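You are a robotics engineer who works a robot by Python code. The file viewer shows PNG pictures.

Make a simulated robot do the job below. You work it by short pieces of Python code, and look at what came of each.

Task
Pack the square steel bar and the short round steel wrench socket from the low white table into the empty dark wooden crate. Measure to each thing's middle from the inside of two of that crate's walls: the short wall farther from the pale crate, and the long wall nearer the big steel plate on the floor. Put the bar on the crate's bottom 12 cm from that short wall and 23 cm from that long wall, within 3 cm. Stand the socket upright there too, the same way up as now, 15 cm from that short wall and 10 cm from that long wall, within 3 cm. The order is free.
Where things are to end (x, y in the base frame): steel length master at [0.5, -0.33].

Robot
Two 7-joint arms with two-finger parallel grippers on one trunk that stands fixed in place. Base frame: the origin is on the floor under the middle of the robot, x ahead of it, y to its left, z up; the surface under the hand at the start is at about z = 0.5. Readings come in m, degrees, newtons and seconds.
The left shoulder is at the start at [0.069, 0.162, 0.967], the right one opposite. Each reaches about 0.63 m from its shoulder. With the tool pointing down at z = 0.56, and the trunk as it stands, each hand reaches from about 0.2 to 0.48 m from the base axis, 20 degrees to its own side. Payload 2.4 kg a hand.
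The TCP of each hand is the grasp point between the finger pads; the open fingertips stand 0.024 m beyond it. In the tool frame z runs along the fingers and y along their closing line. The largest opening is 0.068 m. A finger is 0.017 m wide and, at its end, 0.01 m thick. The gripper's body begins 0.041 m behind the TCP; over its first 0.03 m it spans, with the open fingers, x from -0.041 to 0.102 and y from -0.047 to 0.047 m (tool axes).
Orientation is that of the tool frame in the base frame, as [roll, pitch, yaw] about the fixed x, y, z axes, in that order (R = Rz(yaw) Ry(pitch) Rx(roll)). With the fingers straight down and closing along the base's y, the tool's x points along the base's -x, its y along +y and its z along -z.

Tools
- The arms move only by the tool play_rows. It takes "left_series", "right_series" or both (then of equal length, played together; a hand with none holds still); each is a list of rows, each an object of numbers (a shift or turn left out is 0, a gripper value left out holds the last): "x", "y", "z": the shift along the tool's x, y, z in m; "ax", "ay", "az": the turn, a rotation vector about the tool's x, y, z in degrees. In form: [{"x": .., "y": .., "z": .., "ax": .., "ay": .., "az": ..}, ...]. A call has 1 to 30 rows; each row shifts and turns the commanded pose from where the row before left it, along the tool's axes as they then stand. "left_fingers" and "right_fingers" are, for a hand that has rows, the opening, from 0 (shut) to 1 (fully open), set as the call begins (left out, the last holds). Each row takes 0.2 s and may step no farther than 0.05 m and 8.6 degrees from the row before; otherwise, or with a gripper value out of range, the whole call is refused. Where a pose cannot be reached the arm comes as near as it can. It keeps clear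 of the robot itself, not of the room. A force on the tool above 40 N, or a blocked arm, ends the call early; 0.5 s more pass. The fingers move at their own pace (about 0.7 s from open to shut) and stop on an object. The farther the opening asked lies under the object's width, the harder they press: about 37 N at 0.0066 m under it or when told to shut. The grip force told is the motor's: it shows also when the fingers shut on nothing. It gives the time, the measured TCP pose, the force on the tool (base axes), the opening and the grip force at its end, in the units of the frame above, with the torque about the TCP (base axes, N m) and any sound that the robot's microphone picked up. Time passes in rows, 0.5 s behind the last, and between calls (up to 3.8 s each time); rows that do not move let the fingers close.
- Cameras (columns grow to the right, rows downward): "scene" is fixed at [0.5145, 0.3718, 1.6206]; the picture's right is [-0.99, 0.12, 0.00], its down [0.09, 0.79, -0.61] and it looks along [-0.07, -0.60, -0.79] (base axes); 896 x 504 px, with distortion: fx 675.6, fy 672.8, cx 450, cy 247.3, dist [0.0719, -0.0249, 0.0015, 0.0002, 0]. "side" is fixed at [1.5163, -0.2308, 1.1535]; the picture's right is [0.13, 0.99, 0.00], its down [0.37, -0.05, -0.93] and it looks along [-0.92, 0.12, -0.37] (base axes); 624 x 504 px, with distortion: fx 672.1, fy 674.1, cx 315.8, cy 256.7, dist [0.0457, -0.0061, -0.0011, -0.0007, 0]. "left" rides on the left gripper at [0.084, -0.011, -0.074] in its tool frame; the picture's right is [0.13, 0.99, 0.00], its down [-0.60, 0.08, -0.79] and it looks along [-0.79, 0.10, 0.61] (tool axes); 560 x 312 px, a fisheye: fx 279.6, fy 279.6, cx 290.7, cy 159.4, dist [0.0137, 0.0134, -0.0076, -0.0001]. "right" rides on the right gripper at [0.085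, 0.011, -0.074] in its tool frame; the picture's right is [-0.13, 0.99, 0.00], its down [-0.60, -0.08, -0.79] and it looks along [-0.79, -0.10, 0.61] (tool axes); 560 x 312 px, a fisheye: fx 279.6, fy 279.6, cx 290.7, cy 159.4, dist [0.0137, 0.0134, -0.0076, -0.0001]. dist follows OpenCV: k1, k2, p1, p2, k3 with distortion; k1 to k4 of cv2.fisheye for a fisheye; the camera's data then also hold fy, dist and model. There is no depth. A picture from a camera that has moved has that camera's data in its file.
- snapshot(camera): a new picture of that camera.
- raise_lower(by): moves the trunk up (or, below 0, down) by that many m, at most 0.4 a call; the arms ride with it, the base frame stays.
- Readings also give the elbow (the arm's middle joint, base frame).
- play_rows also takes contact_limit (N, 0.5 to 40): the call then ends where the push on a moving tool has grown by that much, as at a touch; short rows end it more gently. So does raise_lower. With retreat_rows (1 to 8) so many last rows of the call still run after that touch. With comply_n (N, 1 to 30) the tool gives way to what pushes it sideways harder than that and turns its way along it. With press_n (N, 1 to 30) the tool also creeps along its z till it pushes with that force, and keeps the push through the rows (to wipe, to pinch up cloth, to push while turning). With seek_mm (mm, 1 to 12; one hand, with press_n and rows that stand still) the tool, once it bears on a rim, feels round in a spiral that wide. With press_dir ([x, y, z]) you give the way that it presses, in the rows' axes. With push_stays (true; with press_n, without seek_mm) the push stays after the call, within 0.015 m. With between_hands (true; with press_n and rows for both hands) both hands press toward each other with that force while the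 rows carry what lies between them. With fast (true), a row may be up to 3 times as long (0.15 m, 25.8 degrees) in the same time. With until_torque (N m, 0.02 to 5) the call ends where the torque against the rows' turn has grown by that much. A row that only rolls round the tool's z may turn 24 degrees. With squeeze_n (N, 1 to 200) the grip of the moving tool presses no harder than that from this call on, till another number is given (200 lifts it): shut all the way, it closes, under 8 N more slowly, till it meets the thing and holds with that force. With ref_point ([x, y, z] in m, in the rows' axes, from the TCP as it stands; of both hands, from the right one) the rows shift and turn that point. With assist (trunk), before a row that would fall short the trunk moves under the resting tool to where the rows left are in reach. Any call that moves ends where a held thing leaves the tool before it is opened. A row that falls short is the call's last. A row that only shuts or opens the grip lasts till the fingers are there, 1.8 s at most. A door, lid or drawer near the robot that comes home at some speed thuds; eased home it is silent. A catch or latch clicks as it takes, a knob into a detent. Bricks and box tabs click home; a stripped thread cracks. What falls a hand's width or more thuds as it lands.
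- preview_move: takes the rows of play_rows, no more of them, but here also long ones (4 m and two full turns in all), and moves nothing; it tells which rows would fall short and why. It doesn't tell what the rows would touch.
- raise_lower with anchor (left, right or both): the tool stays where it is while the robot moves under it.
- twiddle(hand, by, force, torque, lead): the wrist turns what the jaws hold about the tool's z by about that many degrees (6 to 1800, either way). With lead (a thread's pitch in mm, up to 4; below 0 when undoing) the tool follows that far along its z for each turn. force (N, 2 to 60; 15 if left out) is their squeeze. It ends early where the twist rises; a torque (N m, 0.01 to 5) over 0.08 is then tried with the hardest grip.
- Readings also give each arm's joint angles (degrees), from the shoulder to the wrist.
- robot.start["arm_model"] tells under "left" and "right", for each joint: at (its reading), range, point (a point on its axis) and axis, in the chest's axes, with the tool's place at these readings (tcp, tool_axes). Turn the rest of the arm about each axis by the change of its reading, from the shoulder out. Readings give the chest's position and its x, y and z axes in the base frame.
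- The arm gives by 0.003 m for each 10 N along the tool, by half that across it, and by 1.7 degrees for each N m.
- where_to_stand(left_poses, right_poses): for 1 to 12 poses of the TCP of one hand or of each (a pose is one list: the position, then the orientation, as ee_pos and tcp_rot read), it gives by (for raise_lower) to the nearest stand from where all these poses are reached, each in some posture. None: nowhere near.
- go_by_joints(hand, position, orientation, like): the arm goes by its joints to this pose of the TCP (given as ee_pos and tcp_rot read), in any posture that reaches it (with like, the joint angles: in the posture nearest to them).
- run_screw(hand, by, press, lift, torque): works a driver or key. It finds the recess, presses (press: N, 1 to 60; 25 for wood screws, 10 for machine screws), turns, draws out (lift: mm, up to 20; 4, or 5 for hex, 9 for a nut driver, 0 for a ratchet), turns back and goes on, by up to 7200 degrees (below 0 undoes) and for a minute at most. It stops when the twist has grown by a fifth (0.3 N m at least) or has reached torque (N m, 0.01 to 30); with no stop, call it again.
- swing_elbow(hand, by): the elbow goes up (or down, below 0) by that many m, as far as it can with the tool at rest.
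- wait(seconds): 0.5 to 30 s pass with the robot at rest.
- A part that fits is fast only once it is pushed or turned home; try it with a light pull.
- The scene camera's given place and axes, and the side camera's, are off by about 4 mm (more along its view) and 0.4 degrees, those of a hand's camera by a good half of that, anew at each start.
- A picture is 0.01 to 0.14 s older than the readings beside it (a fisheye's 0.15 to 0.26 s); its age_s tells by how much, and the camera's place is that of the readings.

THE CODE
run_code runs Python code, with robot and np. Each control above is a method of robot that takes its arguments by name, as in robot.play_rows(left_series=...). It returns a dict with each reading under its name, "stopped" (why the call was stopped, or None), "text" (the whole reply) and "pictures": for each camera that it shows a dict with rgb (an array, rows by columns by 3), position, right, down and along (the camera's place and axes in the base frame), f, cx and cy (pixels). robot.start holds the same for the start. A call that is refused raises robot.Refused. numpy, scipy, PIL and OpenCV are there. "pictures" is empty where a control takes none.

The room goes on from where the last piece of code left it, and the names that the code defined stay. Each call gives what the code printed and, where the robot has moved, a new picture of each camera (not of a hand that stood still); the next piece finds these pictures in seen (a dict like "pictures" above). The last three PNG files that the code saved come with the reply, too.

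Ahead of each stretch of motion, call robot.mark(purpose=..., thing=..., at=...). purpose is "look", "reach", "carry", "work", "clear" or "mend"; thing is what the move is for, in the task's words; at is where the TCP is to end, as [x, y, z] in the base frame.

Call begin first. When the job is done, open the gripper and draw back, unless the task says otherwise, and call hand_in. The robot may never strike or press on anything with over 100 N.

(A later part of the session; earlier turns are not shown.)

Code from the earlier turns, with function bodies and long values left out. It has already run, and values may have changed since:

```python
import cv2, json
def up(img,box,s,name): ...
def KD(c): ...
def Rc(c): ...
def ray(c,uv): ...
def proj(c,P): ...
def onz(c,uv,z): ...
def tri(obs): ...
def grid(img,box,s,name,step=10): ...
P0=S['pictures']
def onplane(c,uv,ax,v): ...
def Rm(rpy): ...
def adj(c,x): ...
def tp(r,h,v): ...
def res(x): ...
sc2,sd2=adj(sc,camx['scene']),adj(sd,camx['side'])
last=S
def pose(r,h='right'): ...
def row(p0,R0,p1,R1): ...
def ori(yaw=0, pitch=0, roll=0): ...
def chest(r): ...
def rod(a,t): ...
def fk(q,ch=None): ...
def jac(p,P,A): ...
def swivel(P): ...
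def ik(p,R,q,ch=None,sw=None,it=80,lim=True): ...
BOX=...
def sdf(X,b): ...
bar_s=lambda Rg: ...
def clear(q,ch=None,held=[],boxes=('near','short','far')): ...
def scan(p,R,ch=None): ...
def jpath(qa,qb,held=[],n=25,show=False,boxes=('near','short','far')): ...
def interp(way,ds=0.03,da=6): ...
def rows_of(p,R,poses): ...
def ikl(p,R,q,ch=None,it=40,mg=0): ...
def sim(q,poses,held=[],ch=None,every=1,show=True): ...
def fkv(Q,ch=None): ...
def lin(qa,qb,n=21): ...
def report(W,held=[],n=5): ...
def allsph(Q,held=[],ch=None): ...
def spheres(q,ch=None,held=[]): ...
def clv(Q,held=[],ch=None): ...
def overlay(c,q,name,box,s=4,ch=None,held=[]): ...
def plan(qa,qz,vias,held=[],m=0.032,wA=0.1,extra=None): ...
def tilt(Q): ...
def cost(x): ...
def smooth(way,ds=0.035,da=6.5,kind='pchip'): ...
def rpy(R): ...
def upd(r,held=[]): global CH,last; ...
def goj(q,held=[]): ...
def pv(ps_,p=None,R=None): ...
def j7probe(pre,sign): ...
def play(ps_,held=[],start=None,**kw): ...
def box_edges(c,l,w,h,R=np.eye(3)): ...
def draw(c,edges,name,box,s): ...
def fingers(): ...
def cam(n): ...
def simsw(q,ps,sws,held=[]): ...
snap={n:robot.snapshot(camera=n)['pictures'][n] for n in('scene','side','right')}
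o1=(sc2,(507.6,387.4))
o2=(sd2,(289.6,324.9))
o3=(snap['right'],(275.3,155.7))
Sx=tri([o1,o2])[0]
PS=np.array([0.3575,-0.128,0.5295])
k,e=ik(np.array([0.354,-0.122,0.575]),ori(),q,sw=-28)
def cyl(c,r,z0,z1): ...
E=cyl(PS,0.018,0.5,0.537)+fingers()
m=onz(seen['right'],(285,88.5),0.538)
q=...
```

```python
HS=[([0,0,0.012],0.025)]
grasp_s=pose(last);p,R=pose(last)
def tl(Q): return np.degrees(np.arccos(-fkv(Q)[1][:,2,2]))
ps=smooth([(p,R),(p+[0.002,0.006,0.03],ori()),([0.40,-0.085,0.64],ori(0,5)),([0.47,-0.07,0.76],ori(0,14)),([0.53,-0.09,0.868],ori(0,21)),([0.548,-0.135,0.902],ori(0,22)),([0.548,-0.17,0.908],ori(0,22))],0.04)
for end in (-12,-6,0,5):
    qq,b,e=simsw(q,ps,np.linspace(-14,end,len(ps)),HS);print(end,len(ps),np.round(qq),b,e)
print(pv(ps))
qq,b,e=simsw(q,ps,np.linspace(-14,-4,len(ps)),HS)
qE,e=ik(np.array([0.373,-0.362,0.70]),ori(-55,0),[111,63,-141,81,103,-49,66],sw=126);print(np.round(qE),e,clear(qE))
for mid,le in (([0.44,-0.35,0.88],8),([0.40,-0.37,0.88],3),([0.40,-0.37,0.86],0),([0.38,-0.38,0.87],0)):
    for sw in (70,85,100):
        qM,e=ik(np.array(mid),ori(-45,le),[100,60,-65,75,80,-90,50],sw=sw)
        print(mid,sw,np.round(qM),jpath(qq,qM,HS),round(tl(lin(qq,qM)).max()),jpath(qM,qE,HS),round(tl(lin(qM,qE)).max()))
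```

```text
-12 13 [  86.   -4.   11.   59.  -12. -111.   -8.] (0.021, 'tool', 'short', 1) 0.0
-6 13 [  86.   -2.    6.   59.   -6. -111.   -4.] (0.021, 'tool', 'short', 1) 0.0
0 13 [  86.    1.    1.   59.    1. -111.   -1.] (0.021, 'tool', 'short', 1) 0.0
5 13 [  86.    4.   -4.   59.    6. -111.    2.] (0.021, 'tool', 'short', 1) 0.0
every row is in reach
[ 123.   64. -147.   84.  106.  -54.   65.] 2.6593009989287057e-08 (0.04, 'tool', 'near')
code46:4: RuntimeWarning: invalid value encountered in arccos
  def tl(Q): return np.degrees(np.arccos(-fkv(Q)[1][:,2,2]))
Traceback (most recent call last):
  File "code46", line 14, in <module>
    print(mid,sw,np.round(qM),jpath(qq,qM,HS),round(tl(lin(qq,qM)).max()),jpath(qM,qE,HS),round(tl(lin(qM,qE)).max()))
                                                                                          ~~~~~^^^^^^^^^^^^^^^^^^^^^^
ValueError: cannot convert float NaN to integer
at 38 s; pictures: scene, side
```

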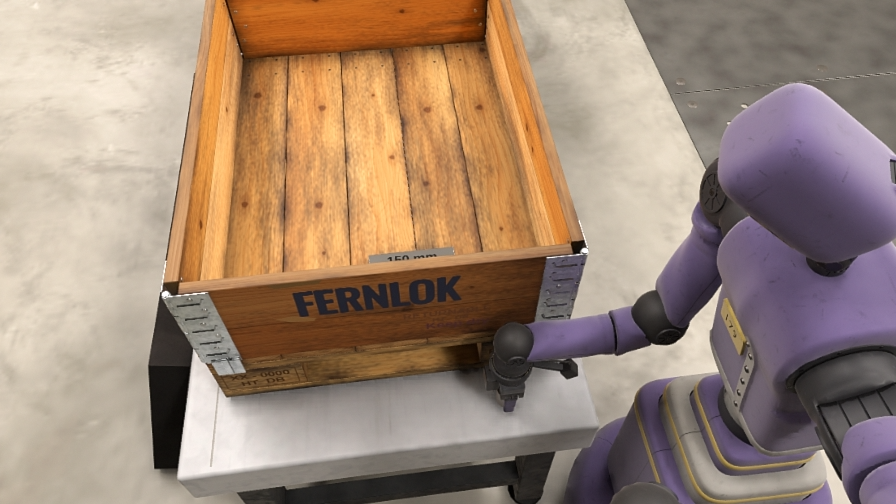

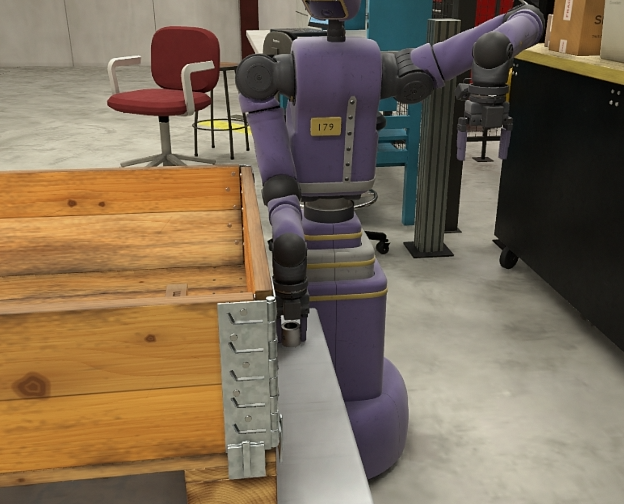

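```python
def tl(Q): return np.degrees(np.arccos(np.clip(-fkv(Q)[1][:,2,2],-1,1)))
robot.mark(purpose='carry',thing='short round steel wrench socket',at=[0.372,-0.36,0.662])
q=play(ps,HS)
qE,e=ik(np.array([0.375,-0.362,0.69]),ori(-52,0),[111,63,-141,81,103,-49,66],sw=125);print(np.round(qE),e,clear(qE))
for mid,le in (([0.46,-0.34,0.89],10),([0.44,-0.35,0.88],8),([0.40,-0.37,0.88],3),([0.40,-0.37,0.86],0)):
    for sw in (60,75,90):
        qM,e=ik(np.array(mid),ori(-40,le),[100,60,-65,75,80,-90,50],sw=sw)
        print(mid,sw,np.round(qM),jpath(q,qM,HS)[0][:3],round(tl(lin(q,qM)).max()),jpath(qM,qE,HS)[0][:3],round(tl(lin(qM,qE)).max()))
```

```text
t 41.2 stopped None pos [0.5462, -0.172, 0.911] [-179.7, 22.1, 179.9] F [0.1, 0.1, -2.3] T [0.02, 0.0, 0.0] gap 0.0365 36.8 
  q [  85.9    5.9   -8.1   62.1   10.5 -113.4    4.6] elbow [0.3044, -0.1827, 0.926] chest [0.0543, 0.0003, 0.9695] sw 10 (0.042, 'upper', 'near') model err [-0.0042  0.001   0.0014]
   right joints allow a turn about the tool's z of [190.0, 0.0]
[ 118.   64. -143.   83.  104.  -54.   63.] 2.593424436488781e-08 (0.038, 'tool', 'near')
[0.46, -0.34, 0.89] 60 [  94.   51.  -52.   69.   64. -111.   48.] (0.042, 'upper', 'near') 23 (0.028, 'tool', 'short') 12
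[0.46, -0.34, 0.89] 75 [ 106.   55.  -74.   69.   77. -102.   51.] (0.042, 'upper', 'near') 26 (0.036, 'tool', 'short') 10
[0.46, -0.34, 0.89] 90 [120.  56. -98.  69.  89. -94.  52.] (0.042, 'upper', 'near') 31 (0.038, 'tool', 'near') 10
[0.44, -0.35, 0.88] 60 [  89.   56.  -48.   74.   66. -112.   48.] (0.042, 'upper', 'near') 23 (0.027, 'tool', 'short') 9
[0.44, -0.35, 0.88] 75 [ 103.   60.  -72.   74.   79. -103.   51.] (0.042, 'upper', 'near') 27 (0.037, 'tool', 'short') 8
[0.44, -0.35, 0.88] 90 [ 121.   61. -100.   74.   91.  -94.   52.] (0.042, 'upper', 'near') 32 (0.038, 'tool', 'near') 8
[0.4, -0.37, 0.88] 60 [  84.   63.  -43.   79.   72. -115.   47.] (0.042, 'upper', 'near') 22 (0.03, 'tool', 'short') 4
[0.4, -0.37, 0.88] 75 [ 103.   68.  -72.   79.   84. -107.   49.] (0.042, 'upper', 'near') 26 (0.038, 'tool', 'near') 3
[0.4, -0.37, 0.88] 90 [ 127.   68. -107.   79.   95.  -97.   49.] (0.042, 'upper', 'near') 33 (0.038, 'tool', 'near') 3
[0.4, -0.37, 0.86] 60 [  80.   62.  -41.   76.   72. -115.   46.] (0.038, 'held', 'short') 22 (0.03, 'tool', 'short') 2
[0.4, -0.37, 0.86] 75 [  97.   67.  -68.   76.   84. -106.   48.] (0.042, 'upper', 'near') 25 (0.038, 'tool', 'near') 1
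[0.4, -0.37, 0.86] 90 [ 121.   68. -102.   76.   96.  -96.   48.] (0.042, 'upper', 'near') 31 (0.038, 'tool', 'near') 0
at 41 s; pictures: scene, right, side
```

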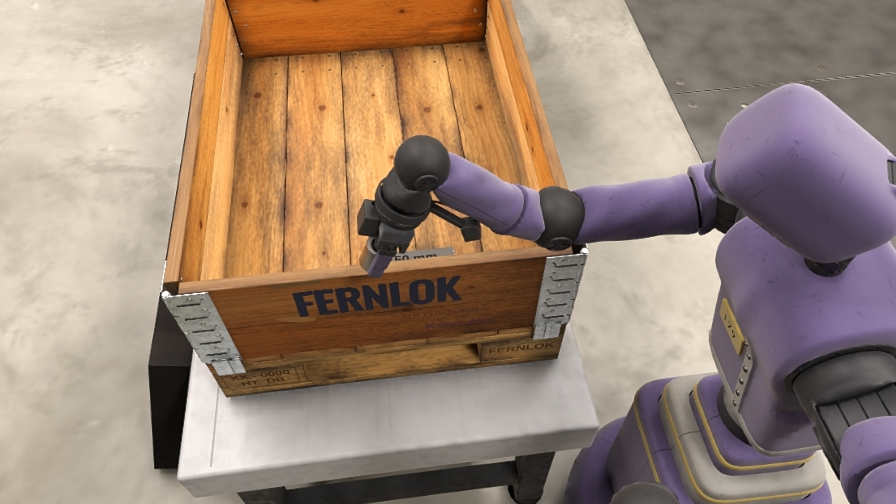

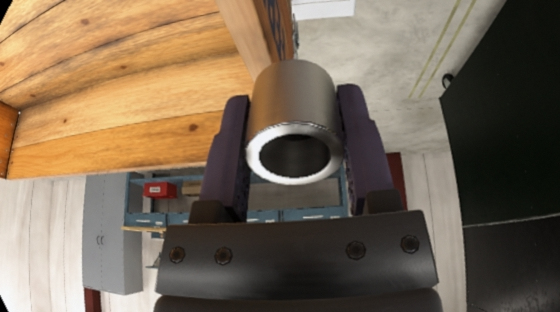

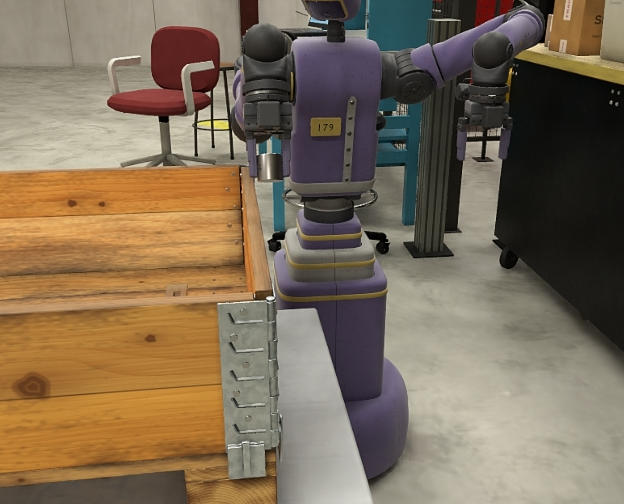

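```python
done=False
for mid,le,sw in (([0.42,-0.36,0.875],4,75),([0.44,-0.35,0.88],8,70),([0.46,-0.35,0.88],15,65)):
    qM,e=ik(np.array(mid),ori(-42,le),[100,60,-65,75,80,-90,50],sw=sw);c=jpath(q,qM,HS);print(np.round(qM),c)
    if c[0][0]<0.033:continue
    try:
        q=goj(qM,HS);done=last['stopped'] is None;break
    except robot.Refused as ex: print(ex)
if done:
    c=jpath(q,qE,HS);print(c,jpath(q,qE,HS,boxes=('bar','floor')))
    if c[0][0]>0.028:
        try:q=goj(qE,HS)
        except robot.Refused as ex: print(ex)
```

```text
[ 102.   64.  -72.   75.   82. -105.   52.] ((0.042, 'upper', 'near', np.float64(0.0)), np.float64(0.255))
t 44.0 stopped None pos [0.4204, -0.3609, 0.8755] [179.8, 3.9, 138.3] F [-0.3, 0.7, -1.4] T [0.01, -0.03, 0.0] gap 0.0365 37.1 
  q [  98.8   64.   -67.    76.4   80.5 -106.8   51.9] elbow [0.1948, -0.3662, 0.9698] chest [0.0542, -0.0004, 0.9707] sw 73 (0.101, 'elbow', 'near') model err [-0.0038  0.0016  0.0018]
((0.037, 'tool', 'short', np.float64(0.58)), np.float64(0.206)) ((0.011, 'tool', 'bar', np.float64(0.96)), np.float64(0.206))
t 45.9 stopped None pos [0.3752, -0.3616, 0.6905] [179.6, -0.1, 128.3] F [0.2, 0.4, -2.2] T [0.0, 0.01, 0.03] gap 0.0365 36.8 
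  q [ 115.9   66.5 -137.6   83.7  101.3  -56.4   63.2] elbow [0.1824, -0.3745, 0.975] chest [0.054, -0.0005, 0.9702] sw 121 (0.035, 'tool', 'near') model err [-0.0026  0.0001  0.0023]
at 46 s; pictures: scene, right, side
```

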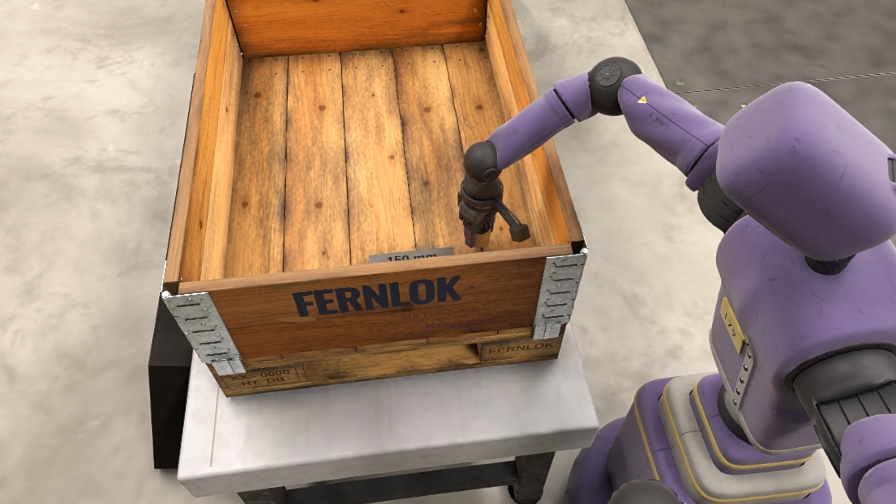

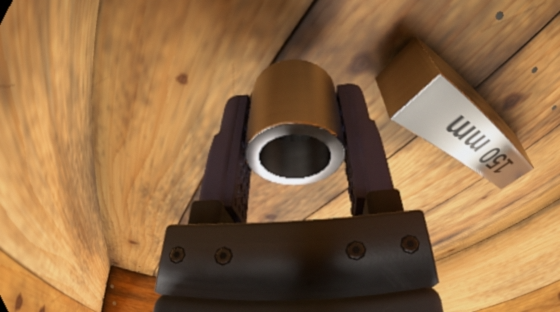

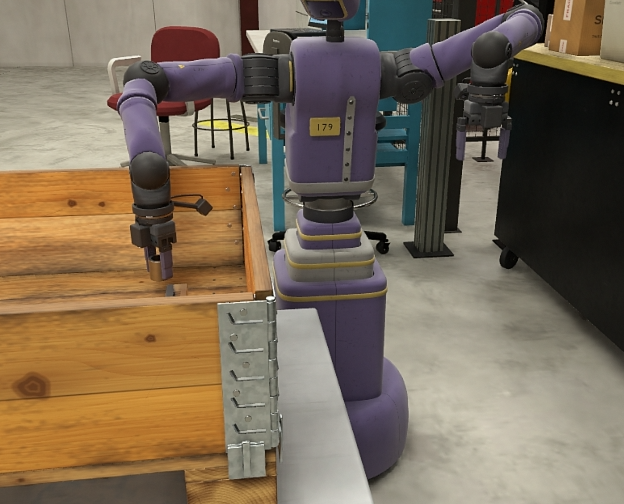

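```python
RS=ori(-52,0)
q=play([(np.array([0.373,-0.361,0.658]),RS)],HS,contact_limit=4)
```

```text
t 47.9 stopped stopped in row 1 (right hand): the force on the tool changed by as much as was asked; the commanded pose now lies on the row's line, as far along as the tool got pos [0.3733, -0.3625, 0.6625] [-180.0, 0.0, 127.9] F [0.4, -1.0, 1.3] T [-0.05, -0.02, -0.01] gap 0.0365 36.9 
  q [ 107.3   65.  -133.6   80.4  100.4  -52.6   63.1] elbow [0.1902, -0.3674, 0.9553] chest [0.0536, -0.0008, 0.9699] sw 123 (0.026, 'fore', 'near') model err [-0.0033 -0.0005  0.0021]
   right joints allow a turn about the tool's z of [110.0, -230.0]
   stopped in row 1 (right hand) the force on the tool changed by as much as was asked; the commanded pose now lies on the row's line, as far along as the tool got
at 48 s; pictures: scene, right, side
```

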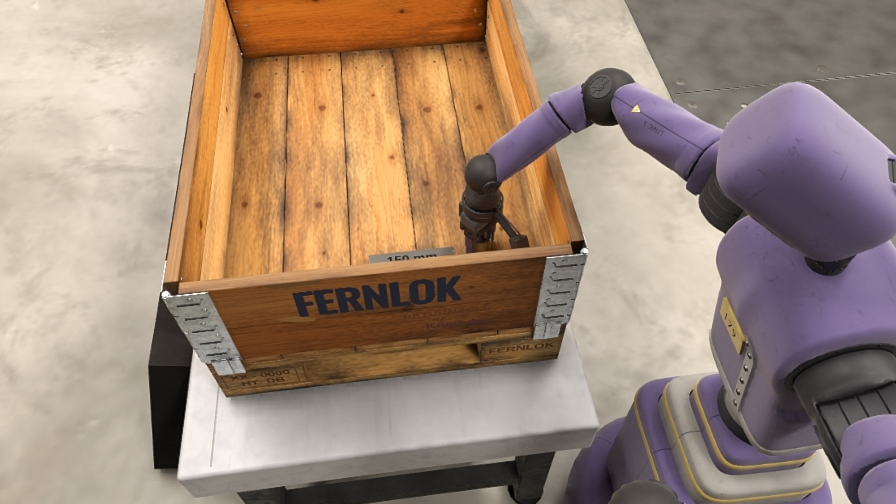

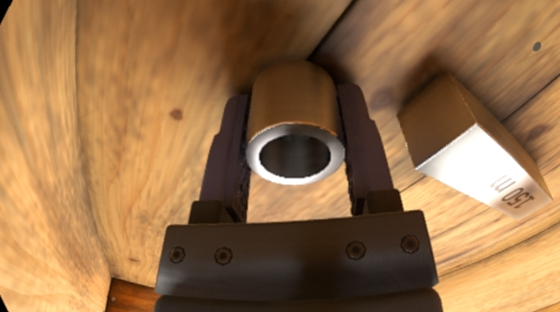

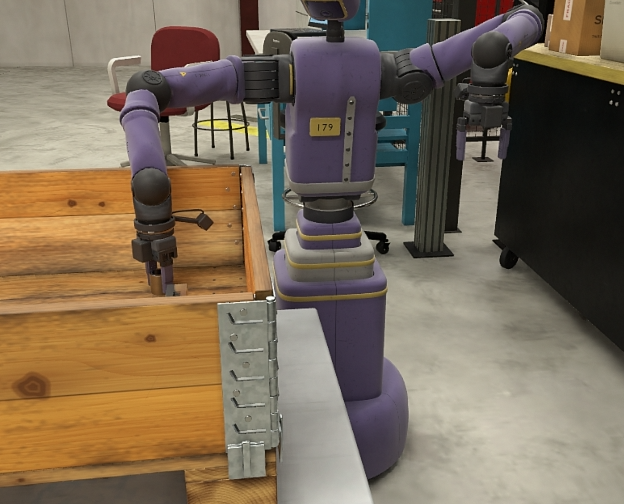

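```python
robot.mark(purpose='clear',thing='short round steel wrench socket',at=[0.373,-0.3625,0.89])
q=upd(robot.play_rows(right_series=[{}],right_fingers=0.82))
p,R=pose(last)
ps=[(p+[0,0,d],R) for d in (0.015,0.045,0.085,0.13,0.175,0.21,0.23)]
t=pv(ps);print(t,sim(q,ps,show=False)[1:])
if t.startswith('every') and last['right_finger_gap']>0.05:
    q=play(ps,right_fingers=1)
```

```text
t 48.6 stopped None pos [0.3725, -0.3624, 0.6622] [-179.9, 0.0, 127.8] F [0.2, 0.1, 0.5] T [0.04, -0.01, -0.01] gap 0.0559 0.2 
  q [ 107.    64.9 -133.6   80.3  100.5  -52.4   63.1] elbow [0.1887, -0.3714, 0.9583] chest [0.0537, -0.0008, 0.9698] sw 123 (0.025, 'fore', 'near') model err [-0.003  -0.0003  0.0008]
   left_mean force [0.23, -0.04, 0.06]
   right_mean force [0.14, 0.33, 0.81]
   right joints allow a turn about the tool's z of [110.0, -230.0]
every row is in reach ((0.034, 'fore', 'near', 1), np.float64(0.0))
t 50.5 stopped None pos [0.3727, -0.3596, 0.8921] [-179.9, -0.1, 127.8] F [0.8, -0.1, 0.3] T [-0.01, 0.05, 0.04] gap 0.0678 0.1 
  q [ 138.3   72.3 -115.    86.7  100.1 -100.7   65.1] elbow [0.1508, -0.3823, 1.015] chest [0.0542, 0.0008, 0.969] sw 89 (0.073, 'tool', 'near') model err [-0.0031  0.0015  0.0014]
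   right joints allow a turn about the tool's z of [100.0, -230.0]
at 50 s; pictures: scene, right, side
```

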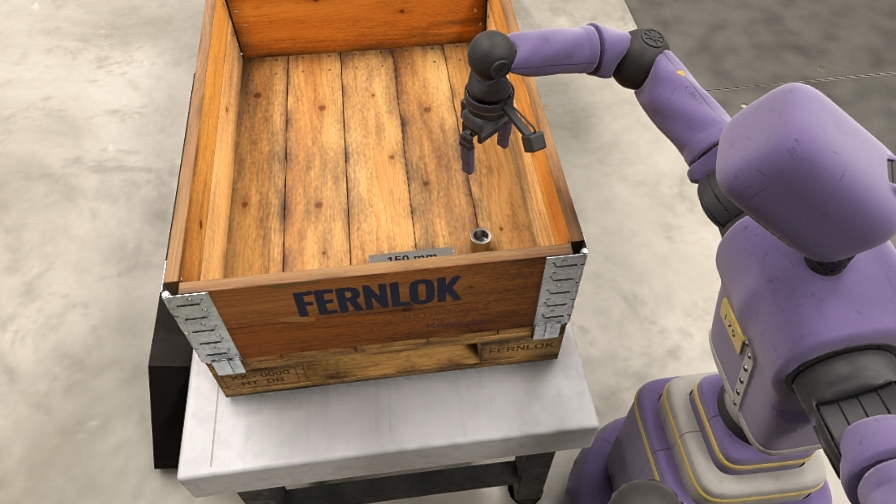

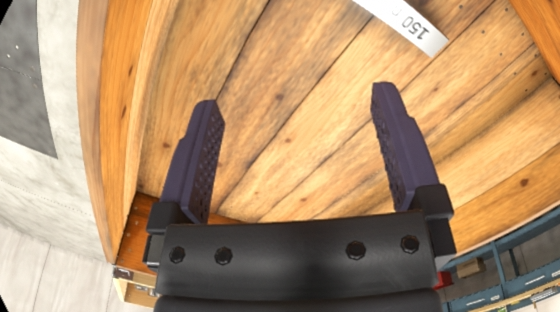

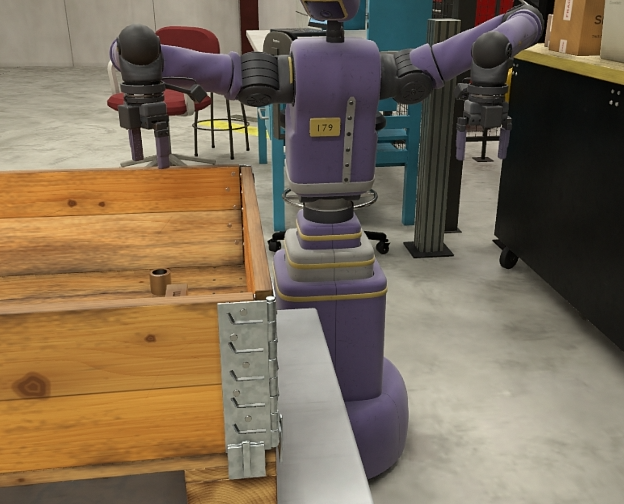

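```python
a,b=cam('scene'),cam('side')
s,err=tri([(a,(480.7,235.3)),(b,(159.3,271.8))]);print('socket top',s,err,'from short',-0.2095-s[1],'from long',s[0]-0.2685)
c1,c2=onz(a,(368.5,255.5),0.668),onz(a,(452.5,247.5),0.668);m=(c1+c2)/2+[0,0.0175,0];print('bar',c1,c2,m,'from short',-0.2095-m[1],'from long',m[0]-0.2685)
E=box_edges(np.array([0.5,-0.33,0.6505]),0.15,0.035,0.035)+cyl([0.369,-0.36],0.0185,0.633,0.671)
draw(a,E,'a.png',(350,205,600,290),6);draw(b,E,'b.png',(120,240,280,320),8)
for n,box in (('scene',(150,270,470,380)),('side',(0,300,280,480))):
    x0,y0,x1,y1=box;g=lambda im:cv2.cvtColor(im[y0:y1,x0:x1],cv2.COLOR_RGB2GRAY).astype(np.float32)
    print(n,cv2.phaseCorrelate(g(P0[n]['rgb']),g(seen[n]['rgb'])))
```

```text
socket top [ 0.3722 -0.3635  0.6697] [array([-0. ,  0.2]), array([-0.1, -0.1])] from short 0.15396696549243385 from long 0.10374977157126442
bar [ 0.5735 -0.3451  0.668 ] [ 0.4255 -0.3441  0.668 ] [ 0.4995 -0.3271  0.668 ] from short 0.11761554880291356 from long 0.23098347640721445
scene ((0.0018447650533630622, 0.005906235796850012), 0.9957562193771203)
side ((-0.013082950380891134, 0.014863259478872237), 0.9752850231565076)
at 50 s; pictures: a.png, b.png
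```

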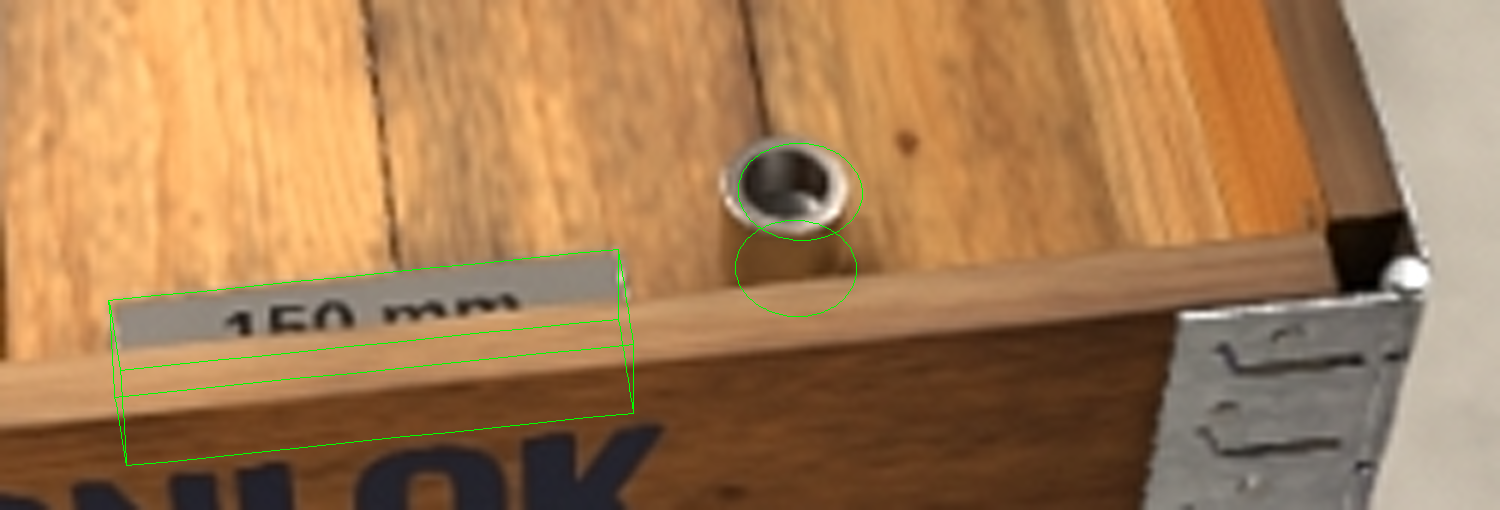

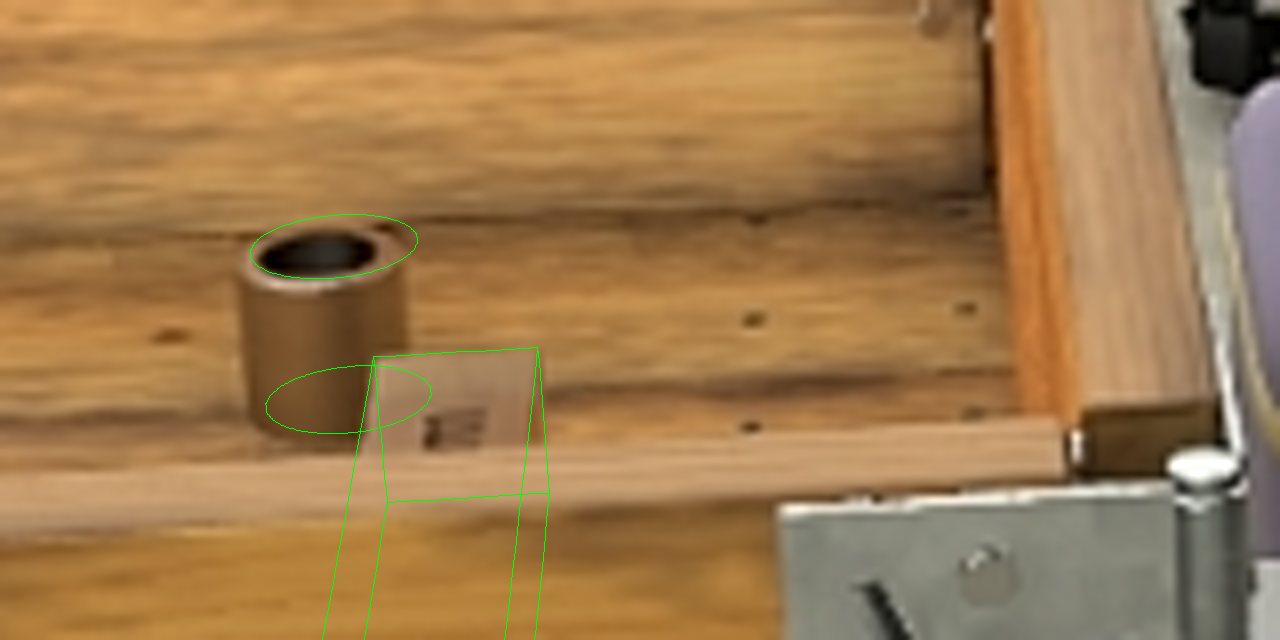

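Request:
hand_in()

```text
Handed in.
```

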